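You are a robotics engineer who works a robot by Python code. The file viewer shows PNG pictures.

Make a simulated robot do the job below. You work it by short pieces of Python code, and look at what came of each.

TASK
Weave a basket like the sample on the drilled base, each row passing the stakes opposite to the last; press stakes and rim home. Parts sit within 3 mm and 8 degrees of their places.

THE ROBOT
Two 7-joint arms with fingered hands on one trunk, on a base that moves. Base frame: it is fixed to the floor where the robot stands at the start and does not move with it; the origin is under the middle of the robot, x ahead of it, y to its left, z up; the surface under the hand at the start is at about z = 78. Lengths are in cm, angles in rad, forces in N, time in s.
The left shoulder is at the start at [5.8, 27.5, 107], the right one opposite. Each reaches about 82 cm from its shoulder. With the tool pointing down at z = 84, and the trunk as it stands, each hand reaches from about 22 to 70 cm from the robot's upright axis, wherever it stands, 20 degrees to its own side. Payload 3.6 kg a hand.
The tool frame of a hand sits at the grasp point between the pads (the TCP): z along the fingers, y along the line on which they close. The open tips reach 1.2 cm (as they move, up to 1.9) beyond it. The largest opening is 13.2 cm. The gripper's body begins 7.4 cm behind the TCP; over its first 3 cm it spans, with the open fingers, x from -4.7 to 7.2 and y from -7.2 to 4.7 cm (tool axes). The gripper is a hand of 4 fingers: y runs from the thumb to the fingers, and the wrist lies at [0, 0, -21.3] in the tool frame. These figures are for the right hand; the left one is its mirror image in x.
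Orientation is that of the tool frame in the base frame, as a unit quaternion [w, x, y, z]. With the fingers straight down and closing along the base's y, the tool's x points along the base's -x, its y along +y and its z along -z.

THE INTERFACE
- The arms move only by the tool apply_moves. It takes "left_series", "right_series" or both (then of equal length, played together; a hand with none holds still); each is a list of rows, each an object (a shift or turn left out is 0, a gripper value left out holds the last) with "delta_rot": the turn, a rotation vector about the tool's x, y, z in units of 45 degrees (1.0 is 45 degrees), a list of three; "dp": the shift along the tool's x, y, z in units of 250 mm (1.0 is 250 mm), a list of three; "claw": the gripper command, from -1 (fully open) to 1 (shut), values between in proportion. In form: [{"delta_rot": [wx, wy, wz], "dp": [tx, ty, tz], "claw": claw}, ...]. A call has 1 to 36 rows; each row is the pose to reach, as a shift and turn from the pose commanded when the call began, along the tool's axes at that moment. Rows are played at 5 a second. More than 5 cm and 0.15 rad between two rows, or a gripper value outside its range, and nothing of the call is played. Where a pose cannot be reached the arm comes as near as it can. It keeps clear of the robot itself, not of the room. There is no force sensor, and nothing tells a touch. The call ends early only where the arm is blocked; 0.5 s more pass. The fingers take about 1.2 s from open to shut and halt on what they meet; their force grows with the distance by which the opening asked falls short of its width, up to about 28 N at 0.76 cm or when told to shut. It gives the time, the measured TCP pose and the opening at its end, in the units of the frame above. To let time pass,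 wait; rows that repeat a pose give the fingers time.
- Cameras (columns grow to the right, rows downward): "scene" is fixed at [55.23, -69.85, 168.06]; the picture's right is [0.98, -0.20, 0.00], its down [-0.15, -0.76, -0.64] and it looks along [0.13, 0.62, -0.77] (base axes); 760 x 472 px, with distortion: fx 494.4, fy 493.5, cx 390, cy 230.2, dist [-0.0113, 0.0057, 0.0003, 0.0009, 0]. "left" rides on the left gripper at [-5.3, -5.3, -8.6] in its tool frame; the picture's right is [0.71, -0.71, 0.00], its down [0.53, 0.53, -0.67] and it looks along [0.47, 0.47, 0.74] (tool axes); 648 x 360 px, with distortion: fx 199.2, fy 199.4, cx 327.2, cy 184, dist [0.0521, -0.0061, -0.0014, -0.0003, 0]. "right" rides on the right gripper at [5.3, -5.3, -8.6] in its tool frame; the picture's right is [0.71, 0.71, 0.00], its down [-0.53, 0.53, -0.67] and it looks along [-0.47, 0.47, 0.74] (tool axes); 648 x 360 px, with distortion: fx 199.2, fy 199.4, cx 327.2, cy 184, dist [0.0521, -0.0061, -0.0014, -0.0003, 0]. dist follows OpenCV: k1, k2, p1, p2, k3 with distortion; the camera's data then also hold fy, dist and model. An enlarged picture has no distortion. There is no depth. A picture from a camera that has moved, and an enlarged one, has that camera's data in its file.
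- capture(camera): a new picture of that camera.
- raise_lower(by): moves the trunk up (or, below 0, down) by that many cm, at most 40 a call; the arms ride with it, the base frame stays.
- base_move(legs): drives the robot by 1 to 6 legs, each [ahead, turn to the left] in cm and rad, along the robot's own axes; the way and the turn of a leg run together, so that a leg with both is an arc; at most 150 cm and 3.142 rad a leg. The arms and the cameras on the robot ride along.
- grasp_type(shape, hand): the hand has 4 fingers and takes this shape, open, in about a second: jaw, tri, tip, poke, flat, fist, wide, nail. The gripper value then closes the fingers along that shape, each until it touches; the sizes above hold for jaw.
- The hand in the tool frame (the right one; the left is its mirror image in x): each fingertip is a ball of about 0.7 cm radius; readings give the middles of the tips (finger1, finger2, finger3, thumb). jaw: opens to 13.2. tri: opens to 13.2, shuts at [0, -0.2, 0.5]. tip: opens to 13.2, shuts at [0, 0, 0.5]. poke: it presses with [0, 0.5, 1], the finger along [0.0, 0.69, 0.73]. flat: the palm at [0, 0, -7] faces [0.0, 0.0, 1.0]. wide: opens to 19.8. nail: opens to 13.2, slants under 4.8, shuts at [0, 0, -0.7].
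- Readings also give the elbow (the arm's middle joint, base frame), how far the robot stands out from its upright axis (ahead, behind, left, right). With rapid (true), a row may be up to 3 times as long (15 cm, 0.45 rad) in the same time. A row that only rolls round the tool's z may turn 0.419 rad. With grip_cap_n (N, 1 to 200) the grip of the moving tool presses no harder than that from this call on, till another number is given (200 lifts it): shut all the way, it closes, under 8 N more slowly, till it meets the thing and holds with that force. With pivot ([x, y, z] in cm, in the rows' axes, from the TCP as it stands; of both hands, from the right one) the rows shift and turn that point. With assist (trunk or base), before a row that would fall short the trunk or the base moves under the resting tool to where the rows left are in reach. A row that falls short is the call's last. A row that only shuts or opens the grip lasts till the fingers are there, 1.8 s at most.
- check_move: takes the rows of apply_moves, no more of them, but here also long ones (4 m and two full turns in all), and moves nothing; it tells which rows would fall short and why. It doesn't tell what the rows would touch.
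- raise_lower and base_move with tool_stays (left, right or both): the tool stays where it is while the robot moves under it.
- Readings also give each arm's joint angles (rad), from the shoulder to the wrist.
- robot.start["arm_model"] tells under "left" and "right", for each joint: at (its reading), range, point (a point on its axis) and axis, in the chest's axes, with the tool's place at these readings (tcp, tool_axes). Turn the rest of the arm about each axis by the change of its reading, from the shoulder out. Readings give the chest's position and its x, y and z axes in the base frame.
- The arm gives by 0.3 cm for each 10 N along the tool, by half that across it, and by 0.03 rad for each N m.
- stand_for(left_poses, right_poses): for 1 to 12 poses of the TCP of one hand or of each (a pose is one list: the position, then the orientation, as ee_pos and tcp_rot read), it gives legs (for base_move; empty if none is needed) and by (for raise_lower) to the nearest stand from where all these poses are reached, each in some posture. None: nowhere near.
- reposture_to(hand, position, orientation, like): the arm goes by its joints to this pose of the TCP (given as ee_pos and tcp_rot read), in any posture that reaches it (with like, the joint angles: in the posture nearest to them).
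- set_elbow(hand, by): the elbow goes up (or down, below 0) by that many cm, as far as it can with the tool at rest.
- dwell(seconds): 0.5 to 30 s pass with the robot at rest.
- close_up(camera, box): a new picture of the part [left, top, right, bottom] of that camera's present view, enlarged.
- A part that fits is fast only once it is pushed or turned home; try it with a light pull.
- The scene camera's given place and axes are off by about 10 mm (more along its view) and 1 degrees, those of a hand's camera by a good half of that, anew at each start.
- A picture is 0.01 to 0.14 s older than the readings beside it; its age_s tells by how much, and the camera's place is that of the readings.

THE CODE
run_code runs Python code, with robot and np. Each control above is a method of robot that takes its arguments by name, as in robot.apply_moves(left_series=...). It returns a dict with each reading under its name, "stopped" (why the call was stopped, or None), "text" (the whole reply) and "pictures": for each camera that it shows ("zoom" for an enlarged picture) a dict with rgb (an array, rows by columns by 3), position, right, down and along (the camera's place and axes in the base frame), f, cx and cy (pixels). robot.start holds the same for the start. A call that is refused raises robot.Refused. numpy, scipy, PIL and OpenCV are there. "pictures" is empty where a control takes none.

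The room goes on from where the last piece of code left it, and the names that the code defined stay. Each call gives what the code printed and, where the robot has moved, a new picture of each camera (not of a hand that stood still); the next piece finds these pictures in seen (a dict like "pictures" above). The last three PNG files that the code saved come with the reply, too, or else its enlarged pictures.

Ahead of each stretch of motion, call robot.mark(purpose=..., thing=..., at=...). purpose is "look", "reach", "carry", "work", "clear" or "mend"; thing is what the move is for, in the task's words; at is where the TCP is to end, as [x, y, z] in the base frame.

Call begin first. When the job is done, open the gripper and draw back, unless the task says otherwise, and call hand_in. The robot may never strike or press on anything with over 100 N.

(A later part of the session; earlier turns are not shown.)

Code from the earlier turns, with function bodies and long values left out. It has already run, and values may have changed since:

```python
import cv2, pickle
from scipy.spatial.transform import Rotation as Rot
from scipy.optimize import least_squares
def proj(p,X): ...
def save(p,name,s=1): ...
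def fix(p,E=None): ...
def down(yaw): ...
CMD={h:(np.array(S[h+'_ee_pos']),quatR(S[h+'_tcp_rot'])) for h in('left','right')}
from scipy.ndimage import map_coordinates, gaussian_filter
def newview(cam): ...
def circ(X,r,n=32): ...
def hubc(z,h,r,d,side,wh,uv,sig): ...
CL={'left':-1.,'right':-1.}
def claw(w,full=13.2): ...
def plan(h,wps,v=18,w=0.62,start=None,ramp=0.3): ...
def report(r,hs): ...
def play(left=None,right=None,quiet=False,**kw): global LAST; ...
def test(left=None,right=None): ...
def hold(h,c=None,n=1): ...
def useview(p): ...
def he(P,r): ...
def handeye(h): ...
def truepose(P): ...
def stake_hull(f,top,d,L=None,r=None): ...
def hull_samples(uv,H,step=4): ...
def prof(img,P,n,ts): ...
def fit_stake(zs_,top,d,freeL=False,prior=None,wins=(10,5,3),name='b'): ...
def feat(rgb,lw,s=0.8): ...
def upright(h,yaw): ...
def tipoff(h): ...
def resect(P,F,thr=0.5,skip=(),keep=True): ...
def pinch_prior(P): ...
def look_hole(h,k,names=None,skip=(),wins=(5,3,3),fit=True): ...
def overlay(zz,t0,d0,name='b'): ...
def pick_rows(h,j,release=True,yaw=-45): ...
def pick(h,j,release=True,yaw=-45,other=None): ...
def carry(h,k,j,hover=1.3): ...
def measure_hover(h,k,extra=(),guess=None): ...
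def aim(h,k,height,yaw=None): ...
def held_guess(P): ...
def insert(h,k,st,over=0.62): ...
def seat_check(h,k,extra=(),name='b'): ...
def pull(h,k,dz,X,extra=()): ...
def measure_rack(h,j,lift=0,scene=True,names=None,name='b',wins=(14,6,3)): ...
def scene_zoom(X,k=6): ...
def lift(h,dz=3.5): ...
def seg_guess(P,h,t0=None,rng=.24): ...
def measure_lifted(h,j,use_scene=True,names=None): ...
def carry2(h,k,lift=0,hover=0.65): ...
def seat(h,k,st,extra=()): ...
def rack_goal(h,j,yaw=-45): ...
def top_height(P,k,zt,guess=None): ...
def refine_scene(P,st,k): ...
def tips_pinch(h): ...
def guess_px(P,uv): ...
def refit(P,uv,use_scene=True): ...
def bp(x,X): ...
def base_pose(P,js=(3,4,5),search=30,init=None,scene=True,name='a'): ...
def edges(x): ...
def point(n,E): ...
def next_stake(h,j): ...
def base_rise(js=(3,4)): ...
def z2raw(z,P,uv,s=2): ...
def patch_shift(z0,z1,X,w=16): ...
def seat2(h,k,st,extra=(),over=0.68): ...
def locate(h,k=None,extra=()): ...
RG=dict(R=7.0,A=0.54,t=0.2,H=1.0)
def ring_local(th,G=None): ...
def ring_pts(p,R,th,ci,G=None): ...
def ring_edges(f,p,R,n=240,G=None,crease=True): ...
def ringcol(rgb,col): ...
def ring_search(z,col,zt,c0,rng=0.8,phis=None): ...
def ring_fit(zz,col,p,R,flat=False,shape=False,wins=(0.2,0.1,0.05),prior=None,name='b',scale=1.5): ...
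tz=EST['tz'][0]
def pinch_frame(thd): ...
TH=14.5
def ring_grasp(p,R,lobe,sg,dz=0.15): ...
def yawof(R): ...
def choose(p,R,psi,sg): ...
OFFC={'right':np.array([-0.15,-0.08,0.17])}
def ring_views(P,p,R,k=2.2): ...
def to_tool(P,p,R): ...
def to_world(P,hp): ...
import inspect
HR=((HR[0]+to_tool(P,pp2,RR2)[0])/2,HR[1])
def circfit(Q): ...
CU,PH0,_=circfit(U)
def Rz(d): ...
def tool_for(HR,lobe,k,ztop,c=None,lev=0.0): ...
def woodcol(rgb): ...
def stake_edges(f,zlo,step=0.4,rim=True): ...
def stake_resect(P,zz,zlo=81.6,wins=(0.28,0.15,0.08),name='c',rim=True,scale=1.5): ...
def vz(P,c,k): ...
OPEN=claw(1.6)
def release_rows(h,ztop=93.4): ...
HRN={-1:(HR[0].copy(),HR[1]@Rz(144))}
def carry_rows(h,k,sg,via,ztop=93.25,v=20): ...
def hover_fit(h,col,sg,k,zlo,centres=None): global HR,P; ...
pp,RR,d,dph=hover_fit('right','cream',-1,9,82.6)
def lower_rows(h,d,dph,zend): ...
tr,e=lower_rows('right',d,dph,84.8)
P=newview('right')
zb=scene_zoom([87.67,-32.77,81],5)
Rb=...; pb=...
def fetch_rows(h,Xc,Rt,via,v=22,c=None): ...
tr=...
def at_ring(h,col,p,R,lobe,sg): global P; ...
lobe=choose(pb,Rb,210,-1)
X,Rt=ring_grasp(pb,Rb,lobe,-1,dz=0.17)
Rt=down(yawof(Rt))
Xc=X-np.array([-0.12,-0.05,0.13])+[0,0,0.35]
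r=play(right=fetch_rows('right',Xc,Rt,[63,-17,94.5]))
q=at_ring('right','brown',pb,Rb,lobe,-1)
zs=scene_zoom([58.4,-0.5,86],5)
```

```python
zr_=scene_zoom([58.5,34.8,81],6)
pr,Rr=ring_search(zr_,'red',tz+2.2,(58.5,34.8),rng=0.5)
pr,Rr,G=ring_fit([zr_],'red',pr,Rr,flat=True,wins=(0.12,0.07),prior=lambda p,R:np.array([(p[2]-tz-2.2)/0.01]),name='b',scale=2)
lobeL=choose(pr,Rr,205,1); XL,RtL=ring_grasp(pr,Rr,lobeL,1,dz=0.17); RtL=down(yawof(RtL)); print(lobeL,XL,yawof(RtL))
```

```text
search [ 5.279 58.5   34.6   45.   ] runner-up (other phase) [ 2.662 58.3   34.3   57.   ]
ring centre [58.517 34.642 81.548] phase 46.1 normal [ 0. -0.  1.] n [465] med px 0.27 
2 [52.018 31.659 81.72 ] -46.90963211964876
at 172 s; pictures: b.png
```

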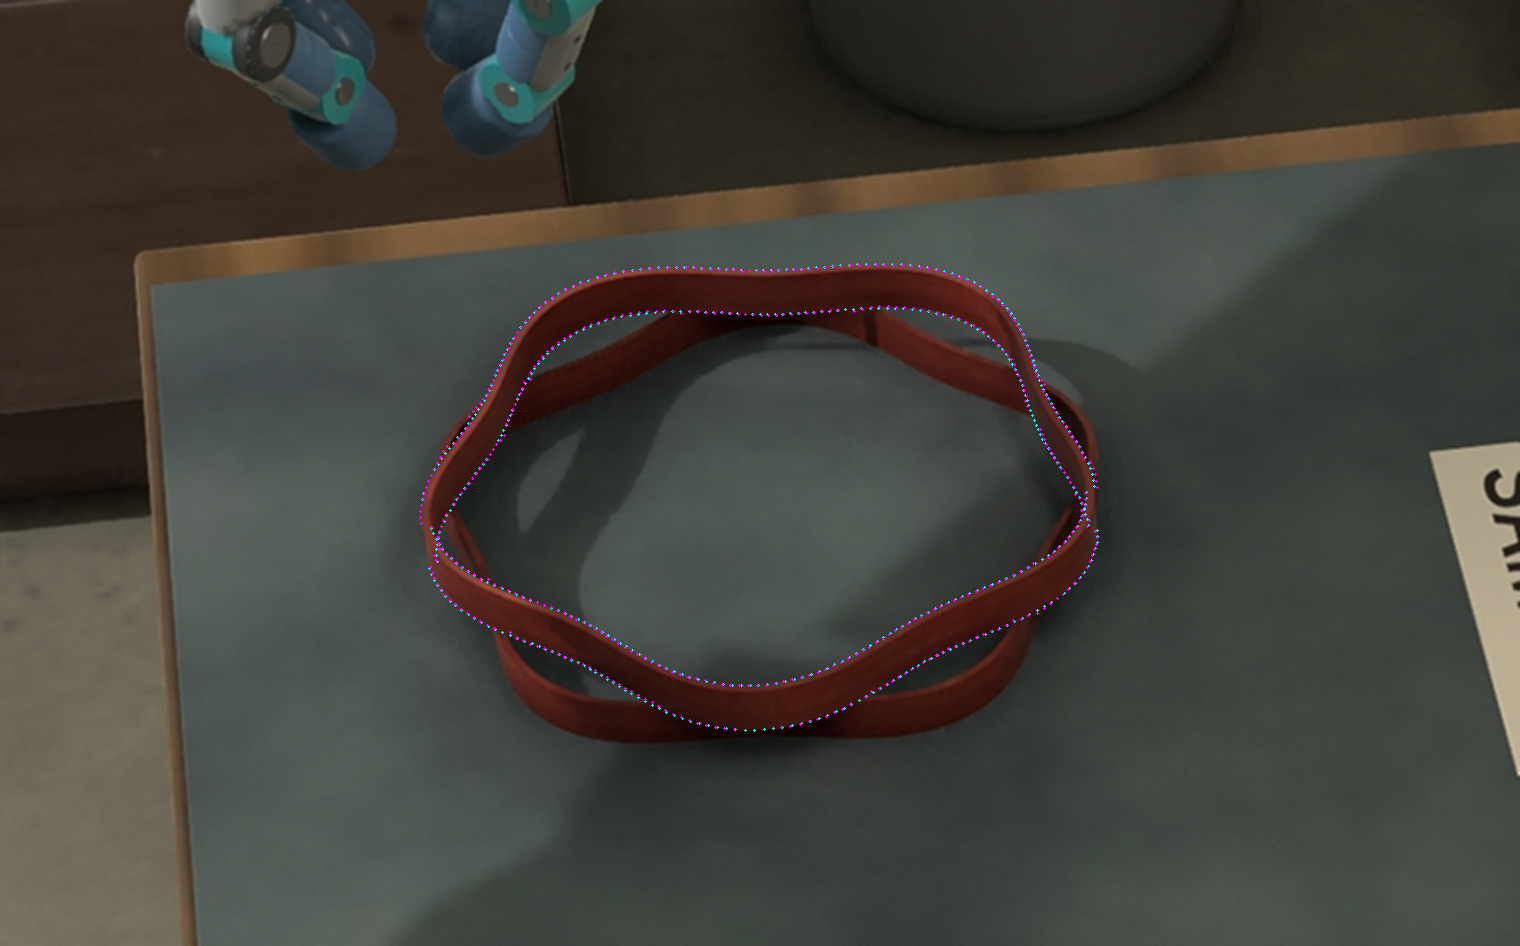

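```python
def pinch(h,q,want=(0,-0.04,0.17)):
    c0,R0_=CMD[h]; p=c0+R0_@(q-np.array(want))
    return play(**{h:[(p,R0_,CL[h]),(p,R0_,1.0)]},grip_cap_n=7)
HRN[-1]=((HRN[-1][0]+HR[0])/2,Rot.from_matrix([HRN[-1][1],HR[1]]).mean().as_matrix())
robot.mark(purpose='reach',thing='brown ring, row 3',at=list(X))
r=pinch('right',q); print(r['right_fingertips'])
tr,tp=carry_rows('right',8,-1,[73,-27,95.0],ztop=93.8); print(test(right=tr))
for a in tr: print(a[0],round(yawof(a[1])),(a[0]+a[1]@HRN[-1][0])-[0,0,1.1])
```

```text
t 172.9 rows 2
right pos [ 81.66 -36.55  81.72] err [-0.202 -0.068  0.178] rot err [-0.001  0.006  0.003] w 0.0 q [ 1.475  0.667 -1.21   0.475  1.531 -1.536 -0.138]
[[9.34, 0.11, -0.72], [0.01, 0.55, 0.53], [-9.27, 0.05, -0.75], [0.01, -0.51, 0.5]]
True
[ 81.862 -36.482  81.866] -77 [ 87.958 -32.897  80.371]
[ 81.862 -36.482  83.057] -77 [ 87.958 -32.897  81.562]
[ 81.669 -36.275  85.347] -77 [ 87.765 -32.69   83.852]
[ 79.699 -34.168  87.85 ] -77 [ 85.796 -30.583  86.355]
[ 77.555 -31.873  90.139] -77 [ 83.651 -28.288  88.644]
[ 75.389 -29.545  92.372] -77 [ 81.485 -25.96   90.878]
[ 73.051 -26.923  94.016] -77 [ 79.147 -23.337  92.522]
[ 70.593 -24.038  94.842] -80 [ 76.906 -20.851  93.347]
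[ 68.127 -21.038  94.929] -84 [ 74.638 -18.279  93.434]
[ 65.667 -18.029  94.893] -88 [ 72.346 -15.705  93.398]
[ 63.207 -15.02   94.857] -92 [ 70.025 -13.141  93.362]
[ 60.747 -12.01   94.821] -96 [ 67.674 -10.586  93.327]
[58.287 -9.001 94.785] -99 [65.293 -8.037 93.291]
[55.82  -6.    94.696] -103 [62.874 -5.5   93.201]
[54.396 -4.302 94.535] -104 [61.455 -3.869 93.04 ]
[53.144 -2.83  94.325] -104 [60.203 -2.397 92.831]
[51.996 -1.484 94.119] -104 [59.055 -1.051 92.625]
[51.578 -0.994 94.044] -104 [58.637 -0.561 92.549]
at 173 s; pictures: scene, right
```

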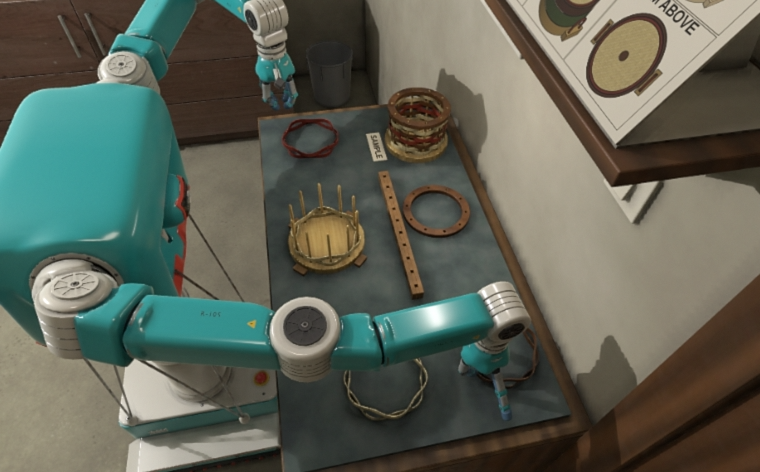

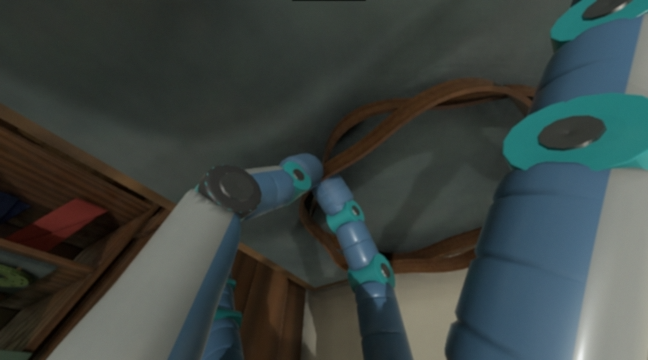

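```python
robot.mark(purpose='carry',thing='brown ring, row 3',at=list(tp))
r=play(right=tr); print(r['right_fingertips'])
pp,RR,d,dph=hover_fit('right','brown',-1,8,83.8)
```

```text
t 177.0 rows 18
right pos [51.49 -1.06 94.17] err [-0.088 -0.066  0.126] rot err [-0.006  0.001  0.004] w 0.0 q [ 1.838  0.559 -1.215  1.883  1.836 -1.597  1.958]
[[7.52, 0.04, 0.42], [0.01, 0.55, 0.53], [-7.82, -0.1, 0.34], [0.01, -0.51, 0.5]]
stakes: n 274 med px 0.57 V [ 0.053 -0.006  0.045 -0.002 -0.003  0.006] true-cmd [-0.134 -0.033  0.205] rot [-0.005 -0.002 -0.002]
ring centre [58.805 -1.056 93.417] phase 55.2 normal [0.017 0.055 0.998] n [205] med px 0.30 
in hand [1.73  7.153 0.843] before [2.087 6.757 0.394] turn [-0.034 -0.036 -0.023]
off centre [ 0.343 -0.521] phase err 1.06
stakes in tool [[2.63, -0.29, 2.93], [-1.57, 0.75, 2.95], [6.64, 1.33, 2.91], [-4.35, 4.06, 2.97]]
at 177 s; pictures: scene, right, c.png, b.png
```

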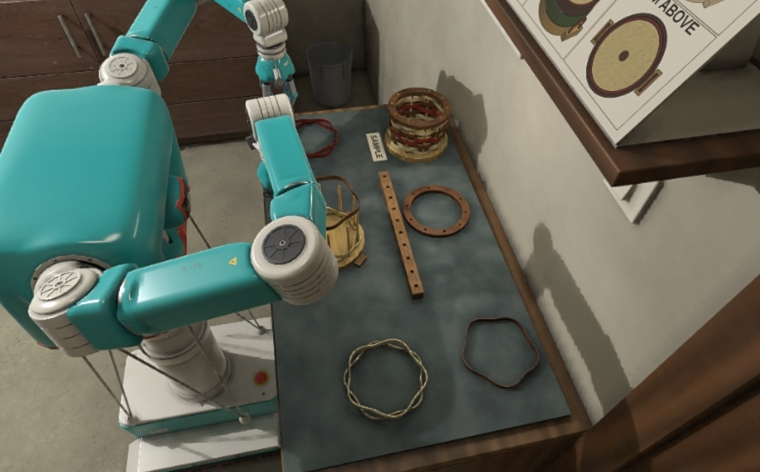

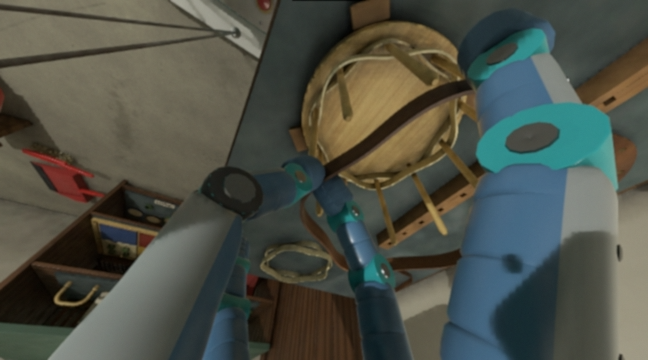

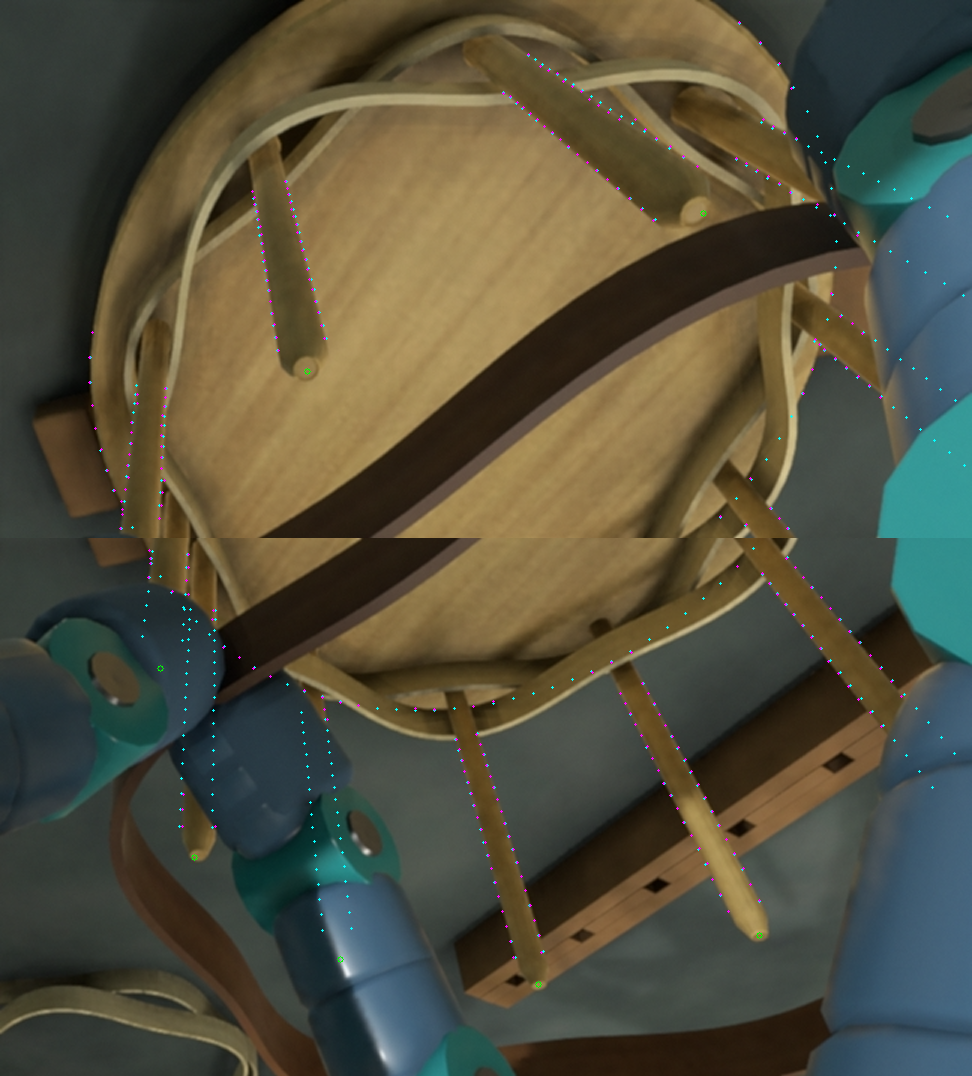

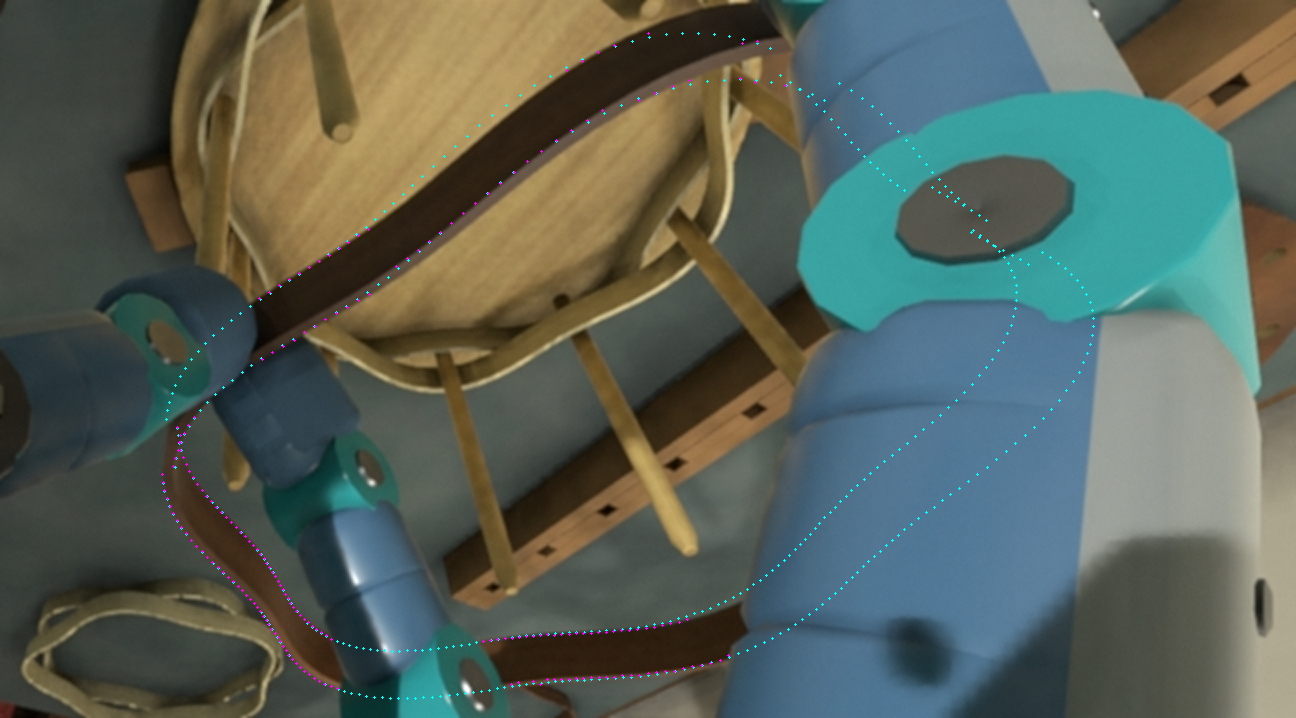

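```python
def ringcol(rgb,col):
    a=rgb.astype(float)+1; r,g,b=a[...,0],a[...,1],a[...,2]
    if col=='cream': return (r>1.17*b)&(g>0.8*r)&(r>=0.98*g)
    if col=='red': return (r>1.35*g)&((g-b)<0.35*(r-b)+2)
    return (r>1.1*g)&((g-b)<0.5*(r-b)+1)
def held_fit(h,col,sg,k,scene=True,wins=(0.3,0.2,0.12,0.06),init=None):
    global HR
    tp,tR=truepose(P); p0,R0=to_world(P,init or HRN[sg]); zr=ring_views(P,p0,R0); zz=[zr]+([scene_zoom(p0,6)] if scene else [])
    C,_=pinch_frame(sg*TH); C=C-[0,0,0.33]
    pri=lambda p,R:np.array([(tR.T@(p+R@C-tp))[1]/0.05])
    pp,RR,G=ring_fit(zz,col,p0,R0,wins=wins,name='b',scale=1.6,prior=pri); HR=to_tool(P,pp,RR)
    print('in hand',HR[0],'before',HRN[sg][0],'turn',Rot.from_matrix(HR[1]@HRN[sg][1].T).as_rotvec(),'pinch pt',HR[0]+HR[1]@pinch_frame(sg*TH)[0])
    d=(pp-0.55*RR[:,2])[:2]-CU; dph=(np.degrees(np.arctan2(RR[1,0],RR[0,0]))-(PH0+36*k)+180)%360-180
    print('off centre',d,'phase err %.2f'%dph)
    return pp,RR,d,dph
pp,RR,d,dph=held_fit('right','brown',-1,8,scene=False)
pp,RR,d,dph=held_fit('right','brown',-1,8)
```

```text
ring centre [58.754 -0.926 93.52 ] phase 55.2 normal [0.021 0.054 0.998] n [194] med px 0.28 
in hand [1.844 7.074 0.739] before [2.087 6.757 0.394] turn [-0.03  -0.036 -0.023] pinch pt [-0.423  0.295  0.549]
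off centre [ 0.29  -0.391] phase err 1.05
ring centre [58.579 -0.58  93.95 ] phase 54.4 normal [0.031 0.017 0.999] n [204, 242] med px 0.42 
in hand [2.136 6.822 0.307] before [2.087 6.757 0.394] turn [-0.012 -0.003 -0.007] pinch pt [-0.031  0.013  0.07 ]
off centre [ 0.109 -0.024] phase err 0.23
at 177 s; pictures: b.png
```

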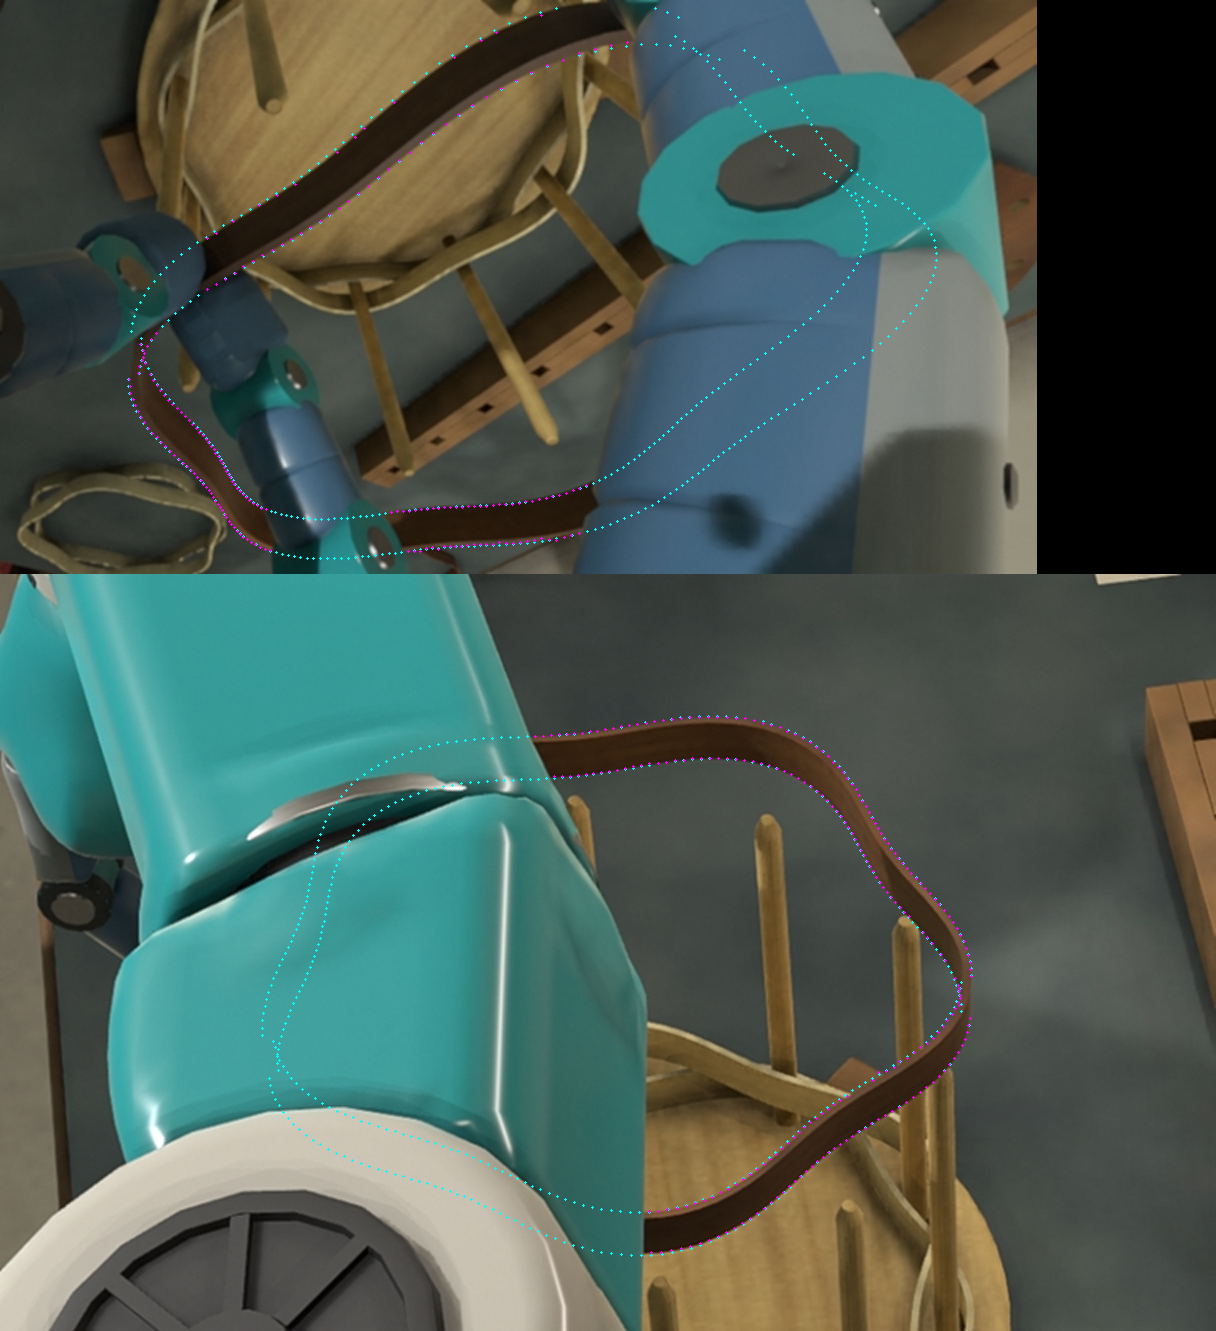

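```python
src=inspect.getsource(ring_fit) if 'RFSRC' not in globals() else RFSRC
RFSRC=src
src=src.replace("ins=map_coordinates(M,[Q[...,1],Q[...,0]],order=1,mode='nearest')>0.5","Q2=Q-nn[:,None,:]*2; ins=(map_coordinates(M,[Q[...,1],Q[...,0]],order=1,mode='nearest')>0.5)|((col!='cream')&(map_coordinates(M,[Q2[...,1],Q2[...,0]],order=1,mode='nearest')>0.5))")
exec(src)
pp,RR,d,dph=held_fit('right','brown',-1,8,scene=False,init=HR,wins=(0.12,0.06))
pp,RR,d,dph=held_fit('right','brown',-1,8,init=HR,wins=(0.12,0.06))
```

```text
ring centre [58.681 -0.746 93.777] phase 54.2 normal [0.027 0.031 0.999] n [224] med px 0.34 
in hand [2.    6.96  0.481] before [2.087 6.757 0.394] turn [-0.019 -0.016 -0.004] pinch pt [-0.144  0.142  0.263]
off centre [ 0.213 -0.198] phase err 0.03
ring centre [58.665 -0.719 93.827] phase 54.3 normal [0.025 0.024 0.999] n [219, 137] med px 0.34 
in hand [2.022 6.938 0.431] before [2.087 6.757 0.394] turn [-0.019 -0.008 -0.005] pinch pt [-0.133  0.123  0.231]
off centre [ 0.198 -0.167] phase err 0.12
at 177 s; pictures: b.png
```

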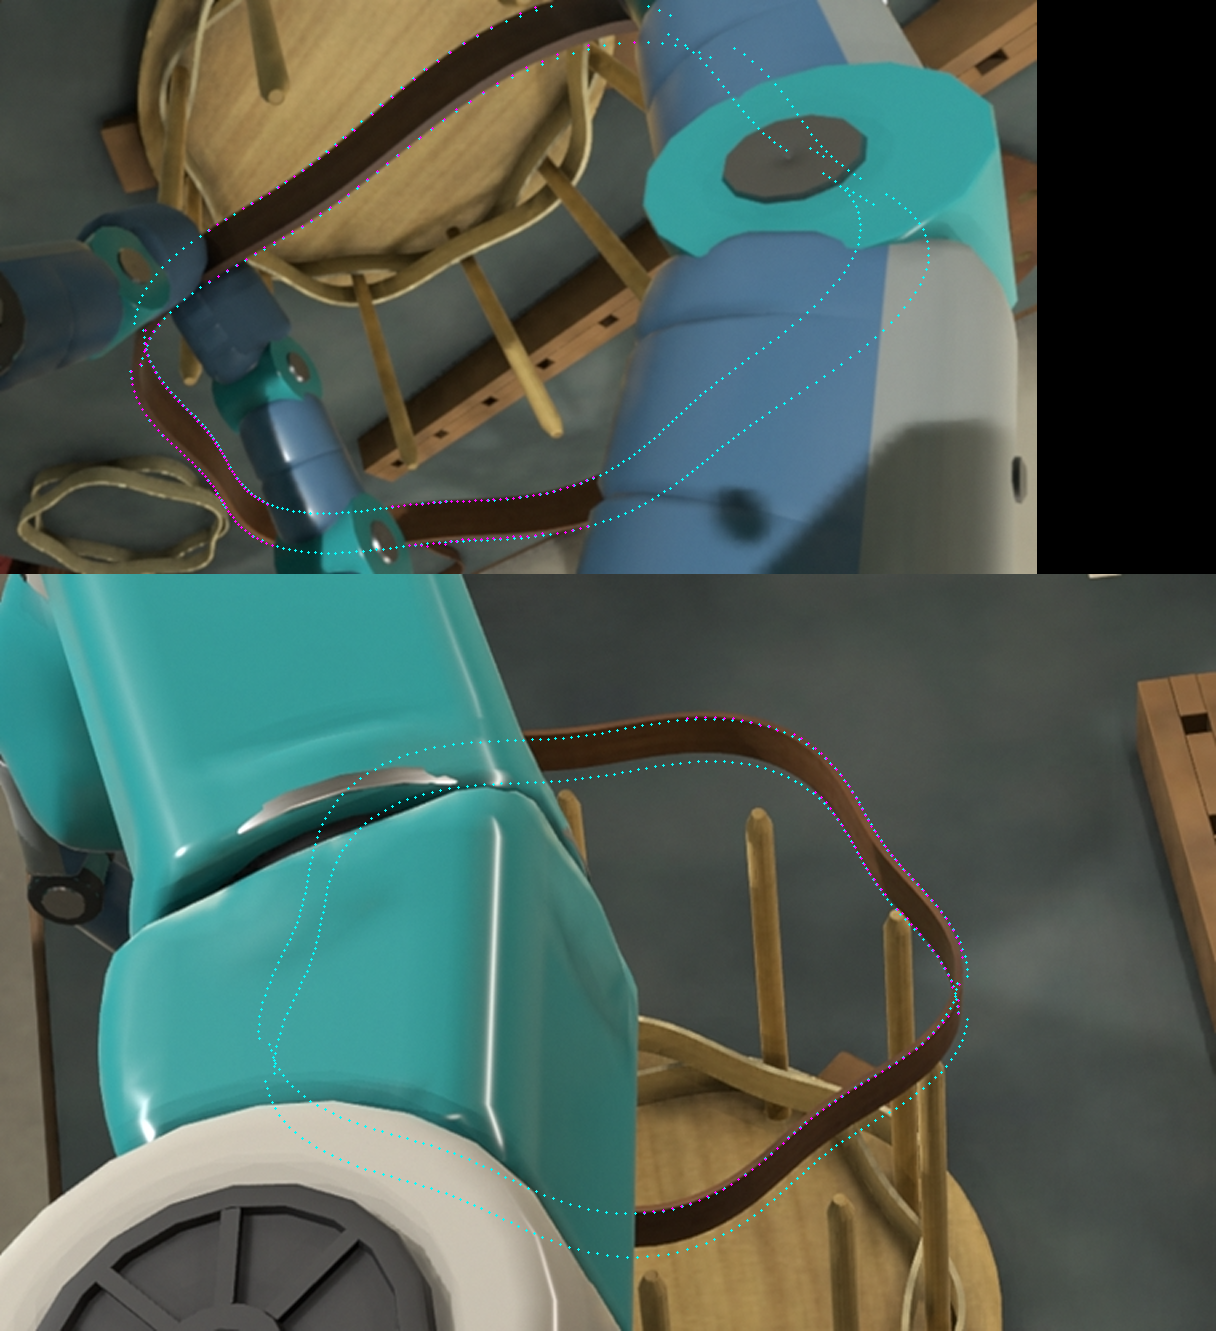

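```python
def ring_fit(zz,col,p,R,flat=False,wins=(0.2,0.1,0.05),prior=None,name='b',scale=1.5,bias=1.0):
    fs=[fix(z) for z in zz]; Fes=[feat(z['rgb'],0.6) for z in zz]; Ls=[gaussian_filter(z['rgb'].astype(float),(.6,.6,0)) for z in zz]
    Ms=[ringcol(gaussian_filter(z['rgb'].astype(float),(.8,.8,0)),col).astype(float) for z in zz]; G=dict(RG); nb=len(zz); bb=np.zeros(nb)
    for w in wins:
        E=[]
        for f,Fe,L,M in zip(fs,Fes,Ls,Ms):
            th,ci,uv,nn=ring_edges(f,p,R,G=G); X,_=ring_pts(p,R,th,ci,G); pp=f['f']/((X-f['position'])@f['along'])
            win=np.maximum(w*pp,2.5); ts=np.arange(-win.max()-4,win.max()+4.01,.25); tt=ts[4:-4]
            A=prof(Fe,uv,nn,ts); g=np.linalg.norm(A[:,8:]-A[:,:-8],axis=2)
            A=prof(L,uv,nn,ts); gl=np.linalg.norm(A[:,8:]-A[:,:-8],axis=2)
            def m(o): Q=uv[:,None,:]+nn[:,None,:]*(tt+o)[None,:,None]; return map_coordinates(M,[Q[...,1],Q[...,0]],order=1,mode='nearest')>0.5
            ins=m(-2) if col=='cream' else (m(-2)|m(-3.5))&~m(3)
            g=g*ins*(np.abs(tt)[None]<=win[:,None])*np.exp(-0.5*(tt[None]/win[:,None])**2); k=g.argmax(1); ok=(g.max(1)>7)&(np.abs(tt[k])<win-0.3)
            k=(gl*(np.abs(tt[None]-tt[k][:,None])<=1.5)).argmax(1)
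            E.append((th[ok],ci[ok],(uv+nn*tt[k][:,None])[ok],nn[ok]))
        un=lambda x:(p+x[:3],Rot.from_rotvec(x[3:6]).as_matrix()@R)
        def raw(x):
            pp,RR=un(x); return np.concatenate([((proj(f,ring_pts(pp,RR,e[0],e[1],G)[0])-e[2])*e[3]).sum(1)+b for f,e,b in zip(fs,E,x[6:]) if len(e[0])])
        def res(x):
            r=raw(x); r=np.sign(r)*np.sqrt(np.log1p((r/1.0)**2))/1.0; pp,RR=un(x)
            o=[r,x[6:]/bias,x[:3]/3,x[3:6]/0.5]
            if flat: o.append(RR[:2,2]/0.0005)
            if prior: o.append(prior(pp,RR))
            return np.concatenate(o)
        s=least_squares(res,np.r_[np.zeros(6),bb],x_scale=[.02]*3+[.003]*3+[.2]*nb); r=raw(s.x); p,R=un(s.x); bb=s.x[6:]
    T=[]
    for z,f,e in zip(zz,fs,E):
        im=cv2.resize(z['rgb'],None,fx=scale,fy=scale,interpolation=cv2.INTER_CUBIC)
        for q in ring_edges(f,p,R,G=G)[2]: cv2.circle(im,tuple(int(round(a)) for a in (q+.5)*scale-.5),1,(0,255,255),-1)
        for q in e[2]: cv2.circle(im,tuple(int(round(a)) for a in (q+.5)*scale-.5),1,(255,0,255),-1)
        T.append(im)
    W=max(t.shape[1] for t in T)
    if name: save(np.vstack([np.pad(t,((0,0),(0,W-t.shape[1]),(0,0))) for t in T]),name)
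    print('ring centre',p,'phase %.1f'%(np.degrees(np.arctan2(R[1,0],R[0,0]))%72),'normal',R[:,2],'n',[len(e[0]) for e in E],'med px %.2f'%np.median(np.abs(r)),'bias',bb)
    return p,R,G
pp,RR,d,dph=held_fit('right','brown',-1,8,scene=False)
pp,RR,d,dph=held_fit('right','brown',-1,8)
```

```text
ring centre [58.592 -0.566 93.896] phase 53.9 normal [0.042 0.023 0.999] n [216] med px 0.34 bias [-0.837]
in hand [2.153 6.832 0.361] before [2.087 6.757 0.394] turn [-0.003 -0.012  0.001] pinch pt [0.043 0.007 0.04 ]
off centre [ 0.116 -0.014] phase err -0.24
ring centre [58.59  -0.557 93.925] phase 54.3 normal [0.039 0.017 0.999] n [209, 239] med px 0.26 bias [-0.928 -0.484]
in hand [2.161 6.828 0.332] before [2.087 6.757 0.394] turn [-0.005 -0.004 -0.005] pinch pt [0.008 0.016 0.04 ]
off centre [ 0.116 -0.002] phase err 0.12
at 177 s; pictures: b.png
```

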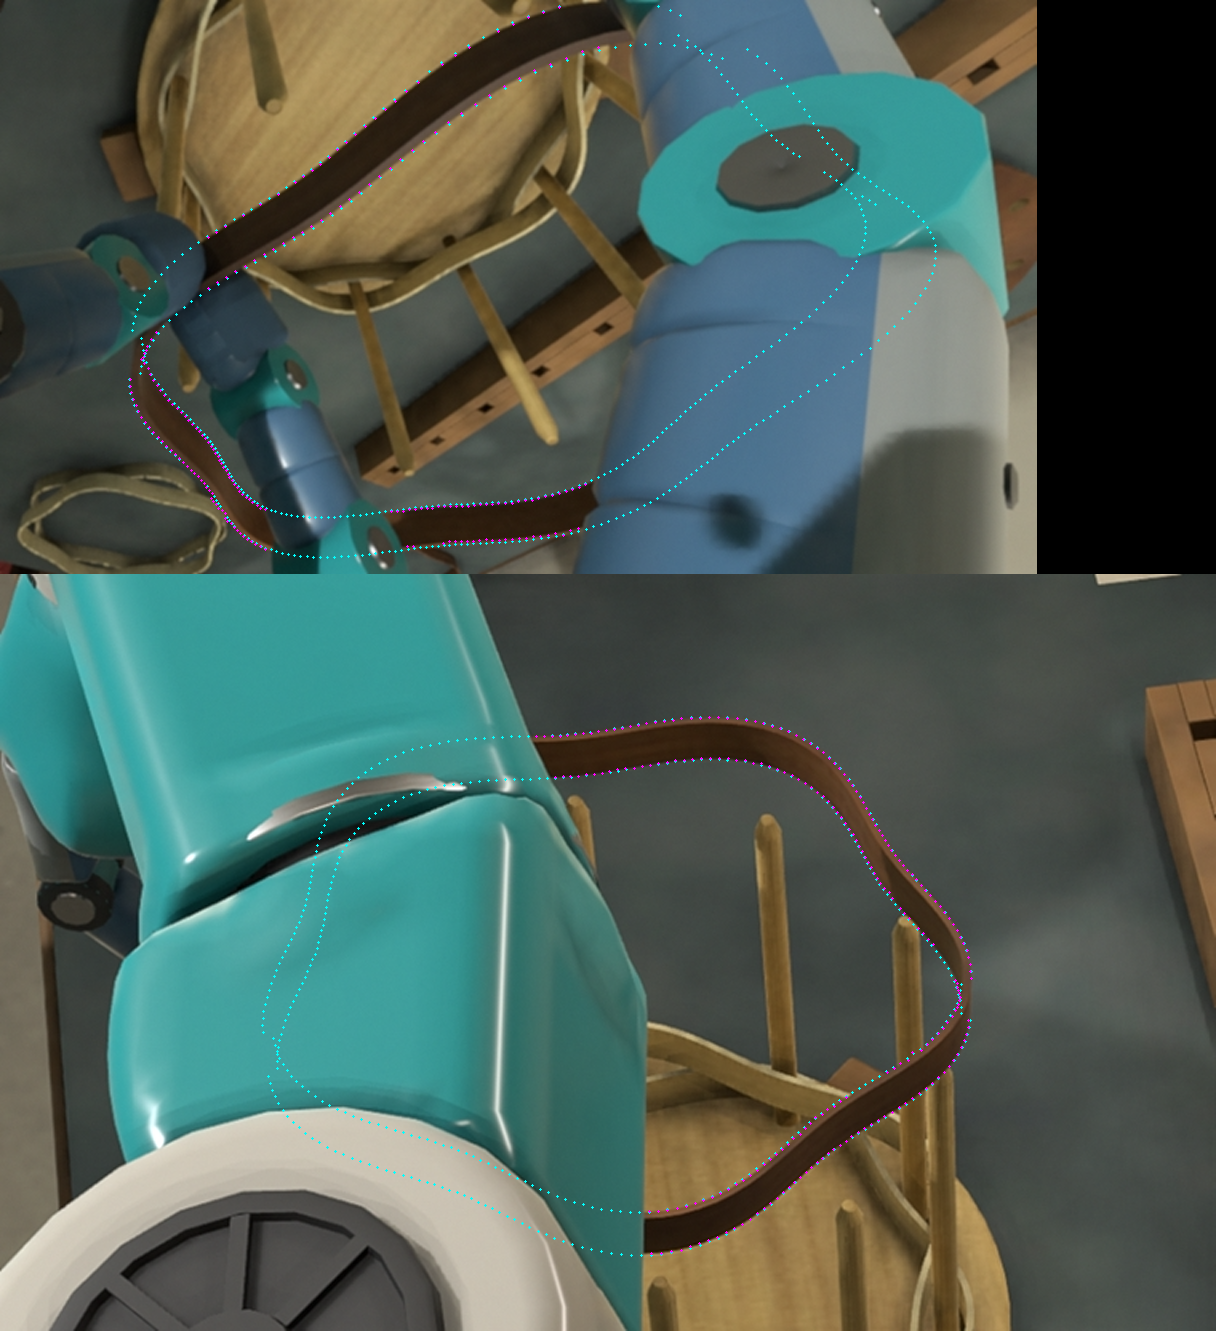

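```python
tr,e=lower_rows('right',d*0.9,dph,84.8)
robot.mark(purpose='carry',thing='brown ring, row 3',at=list(e))
r=play(right=tr); print(r['right_fingertips'])
P=newview('right'); save(P,'a',2)
zb=scene_zoom([87.67,-32.77,80],5)
pb,Rb=ring_search(zb,'brown',tz+1.1,(87.6,-32.8),rng=0.5)
pb,Rb,G=ring_fit([zb],'brown',pb,Rb,flat=True,wins=(0.15,0.08,0.05),prior=lambda p,R:np.array([(p[2]-tz-1.1)/0.01]),name='b',scale=2)
```

```text
t 179.2 rows 10
right pos [51.31 -0.96 84.98] err [-0.163  0.033  0.18 ] rot err [-0.003  0.     0.006] w 0.04 q [ 1.693  0.506 -1.347  1.932  1.637 -1.482  1.998]
[[7.52, 0.04, 0.42], [0.01, 0.55, 0.53], [-7.47, 0.01, 0.51], [0.0, -0.53, 0.37]]
search [  4.263  87.7   -32.8    45.   ] runner-up (other phase) [  1.853  88.    -32.9    57.   ]
ring centre [ 87.687 -32.765  80.449] phase 46.2 normal [-0. -0.  1.] n [480] med px 0.15 bias [-0.593]
at 179 s; pictures: scene, right, a.png, b.png
```

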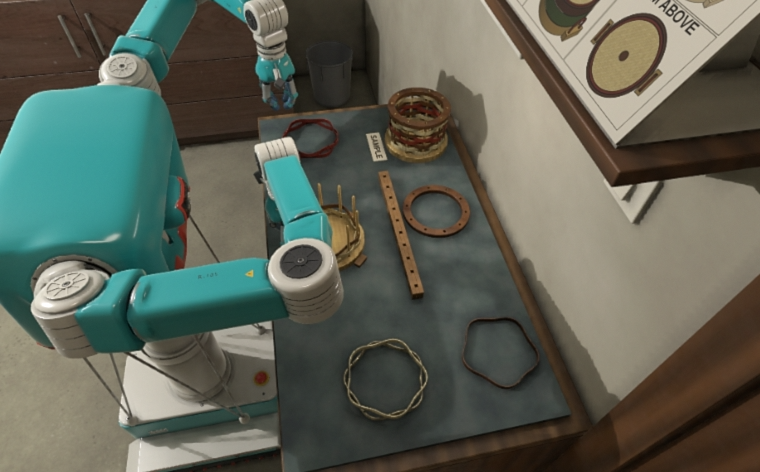

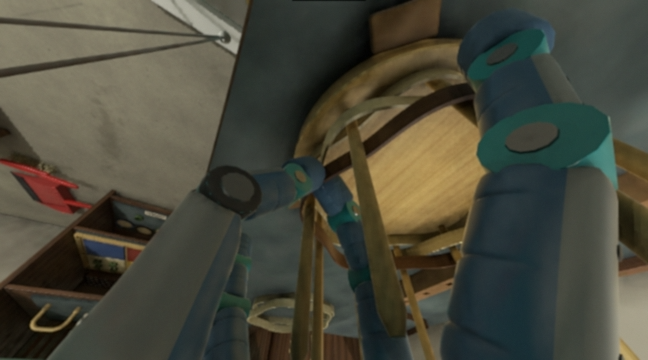

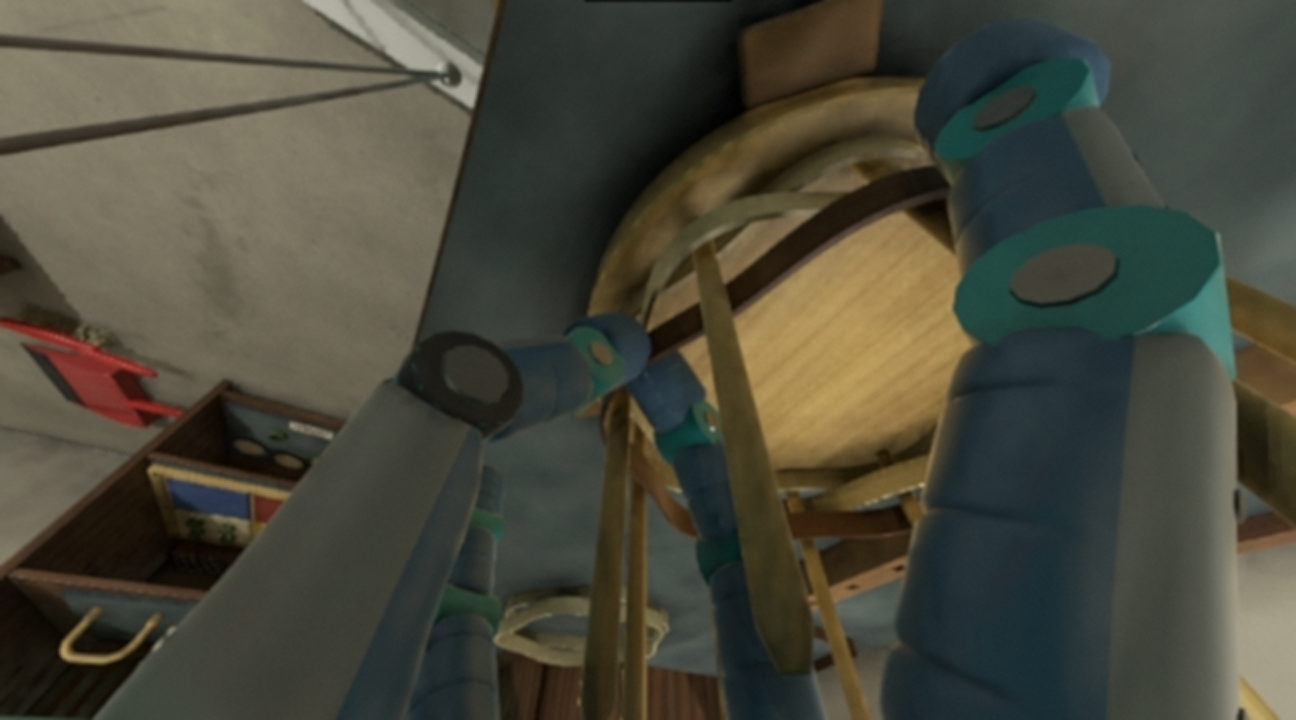

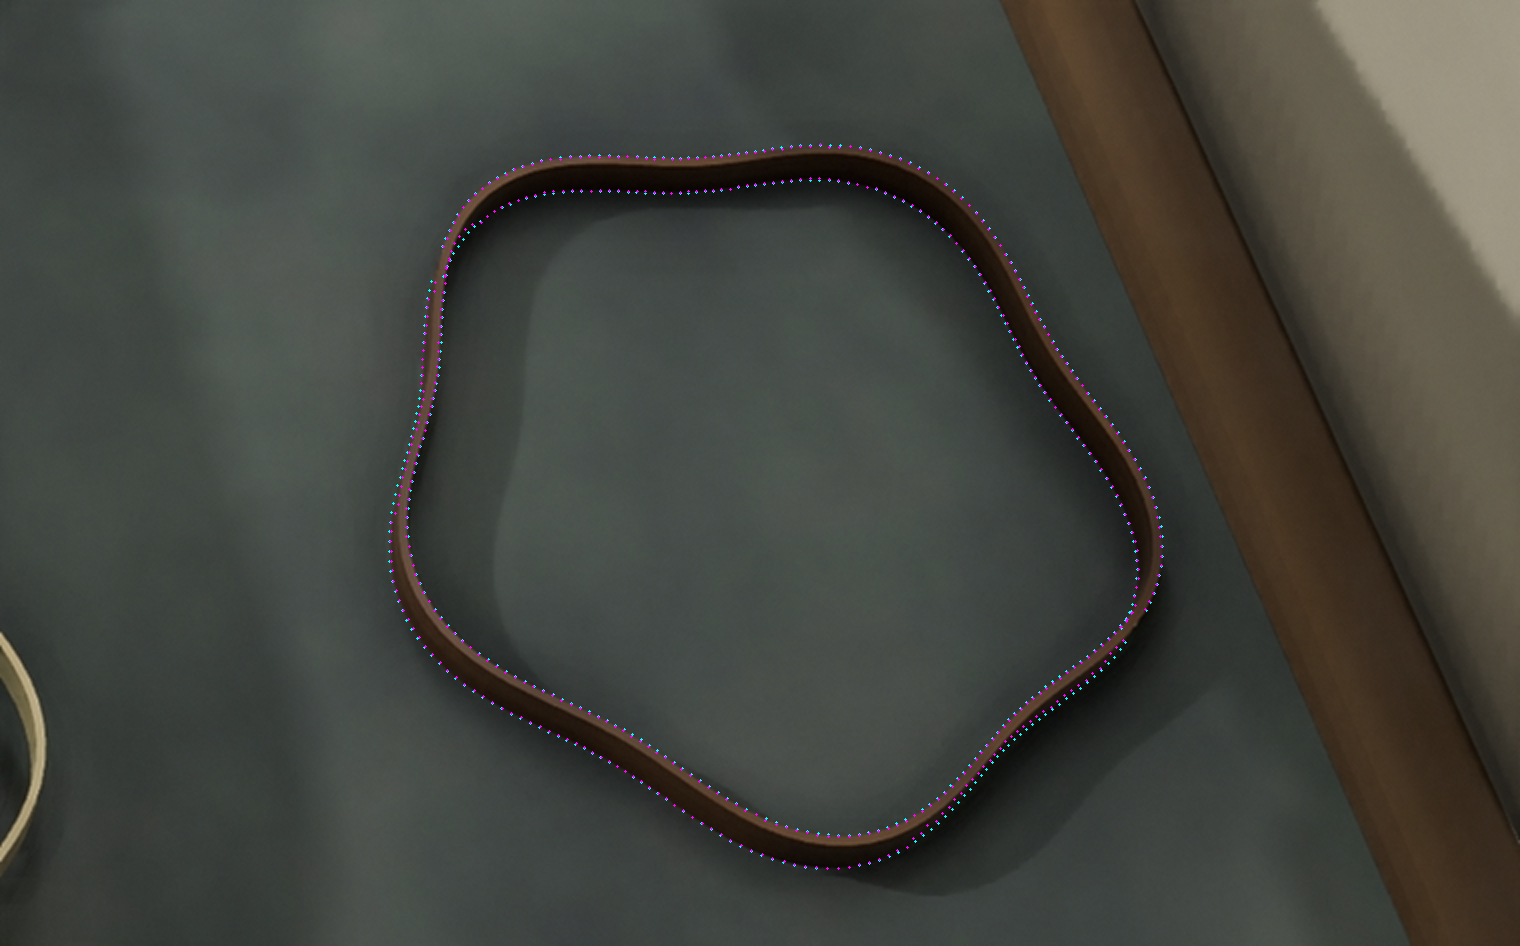

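```python
lobe=choose(pb,Rb,176,-1); X,Rt=ring_grasp(pb,Rb,lobe,-1,dz=0.2); Rt=down(yawof(Rt)); Xc=X-np.array([-0.15,-0.05,0.13])+[0,0,0.4]; print(lobe,X,yawof(Rt))
OFFC['left']=np.array([-0.12,-0.03,0.12])
XcL=XL-OFFC['left']+[0,0,0.4]
trR=fetch_rows('right',Xc,Rt,[63,-16,94.5])
trL=plan('left',[dict(p=XcL+[0,0,6],R=RtL,c=OPEN,v=8),dict(p=XcL+[0,0,1.5],v=8),dict(p=XcL,v=4)],start=(CMD['left'][0],CMD['left'][1],-1.0))
print(len(trR),len(trL),test(left=trL,right=trR))
robot.mark(purpose='clear',thing='brown ring, row 3',at=list(CMD['right'][0]))
r=play(right=hold('right',OPEN,1),quiet=True)
robot.mark(purpose='reach',thing='red ring, row 4 (left hand); brown ring, row 6 (right hand)',at=list(XL))
r=robot.grasp_type(shape='tip',hand='left'); CL['left']=-1.0; print(r['stopped'],r['left_shape'],r['left_ee_pos'])
r=play(left=trL,right=trR); print(r['left_fingertips'],r['right_fingertips'])
qR=at_ring('right','brown',pb,Rb,lobe,-1); import shutil; shutil.copy('b.png','a.png')
qL=at_ring('left','red',pr,Rr,lobeL,1)
zs=scene_zoom([58.4,-0.5,86],5); save(zs,'c',2)
```

```text
2 [ 80.556 -32.232  80.649] -112.71064531564468
19 13 True
None tip [52.28, 31.27, 95.27]
t 185.9 rows 19
left pos [51.81 31.69 81.98] err [-0.328  0.001 -0.02 ] rot err [0.003 0.001 0.002] w 1.53 q [ 1.302  1.499 -1.3    2.313 -1.562  1.346 -1.286]
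right pos [ 80.63 -32.22  81.42] err [-0.076 -0.038  0.501] rot err [ 0.003 -0.005  0.002] w 1.74 q [ 1.468  0.724 -1.26   0.74   1.571 -1.508  0.7  ]
[[-9.58, 0.07, -0.93], [-0.01, 1.39, 0.54], [9.31, 0.07, -0.58], [0.06, -1.35, 0.53]] [[9.36, 0.0, -0.65], [0.06, 1.32, 0.41], [-9.63, 0.07, -0.92], [0.02, -1.46, 0.46]]
ring centre [ 87.722 -32.78   80.467] phase 46.4 normal [0. 0. 1.] n [1] med px 0.00 bias [-0.]
pinch point in tool [-0.148 -0.086  0.929] yaw err 0.0
ring centre [58.455 34.703 81.519] phase 46.9 normal [0. 0. 1.] n [203] med px 0.16 bias [-0.52]
pinch point in tool [-0.097 -0.028  0.474] yaw err -0.7
at 186 s; pictures: scene, right, left, a.png, b.png, c.png
```

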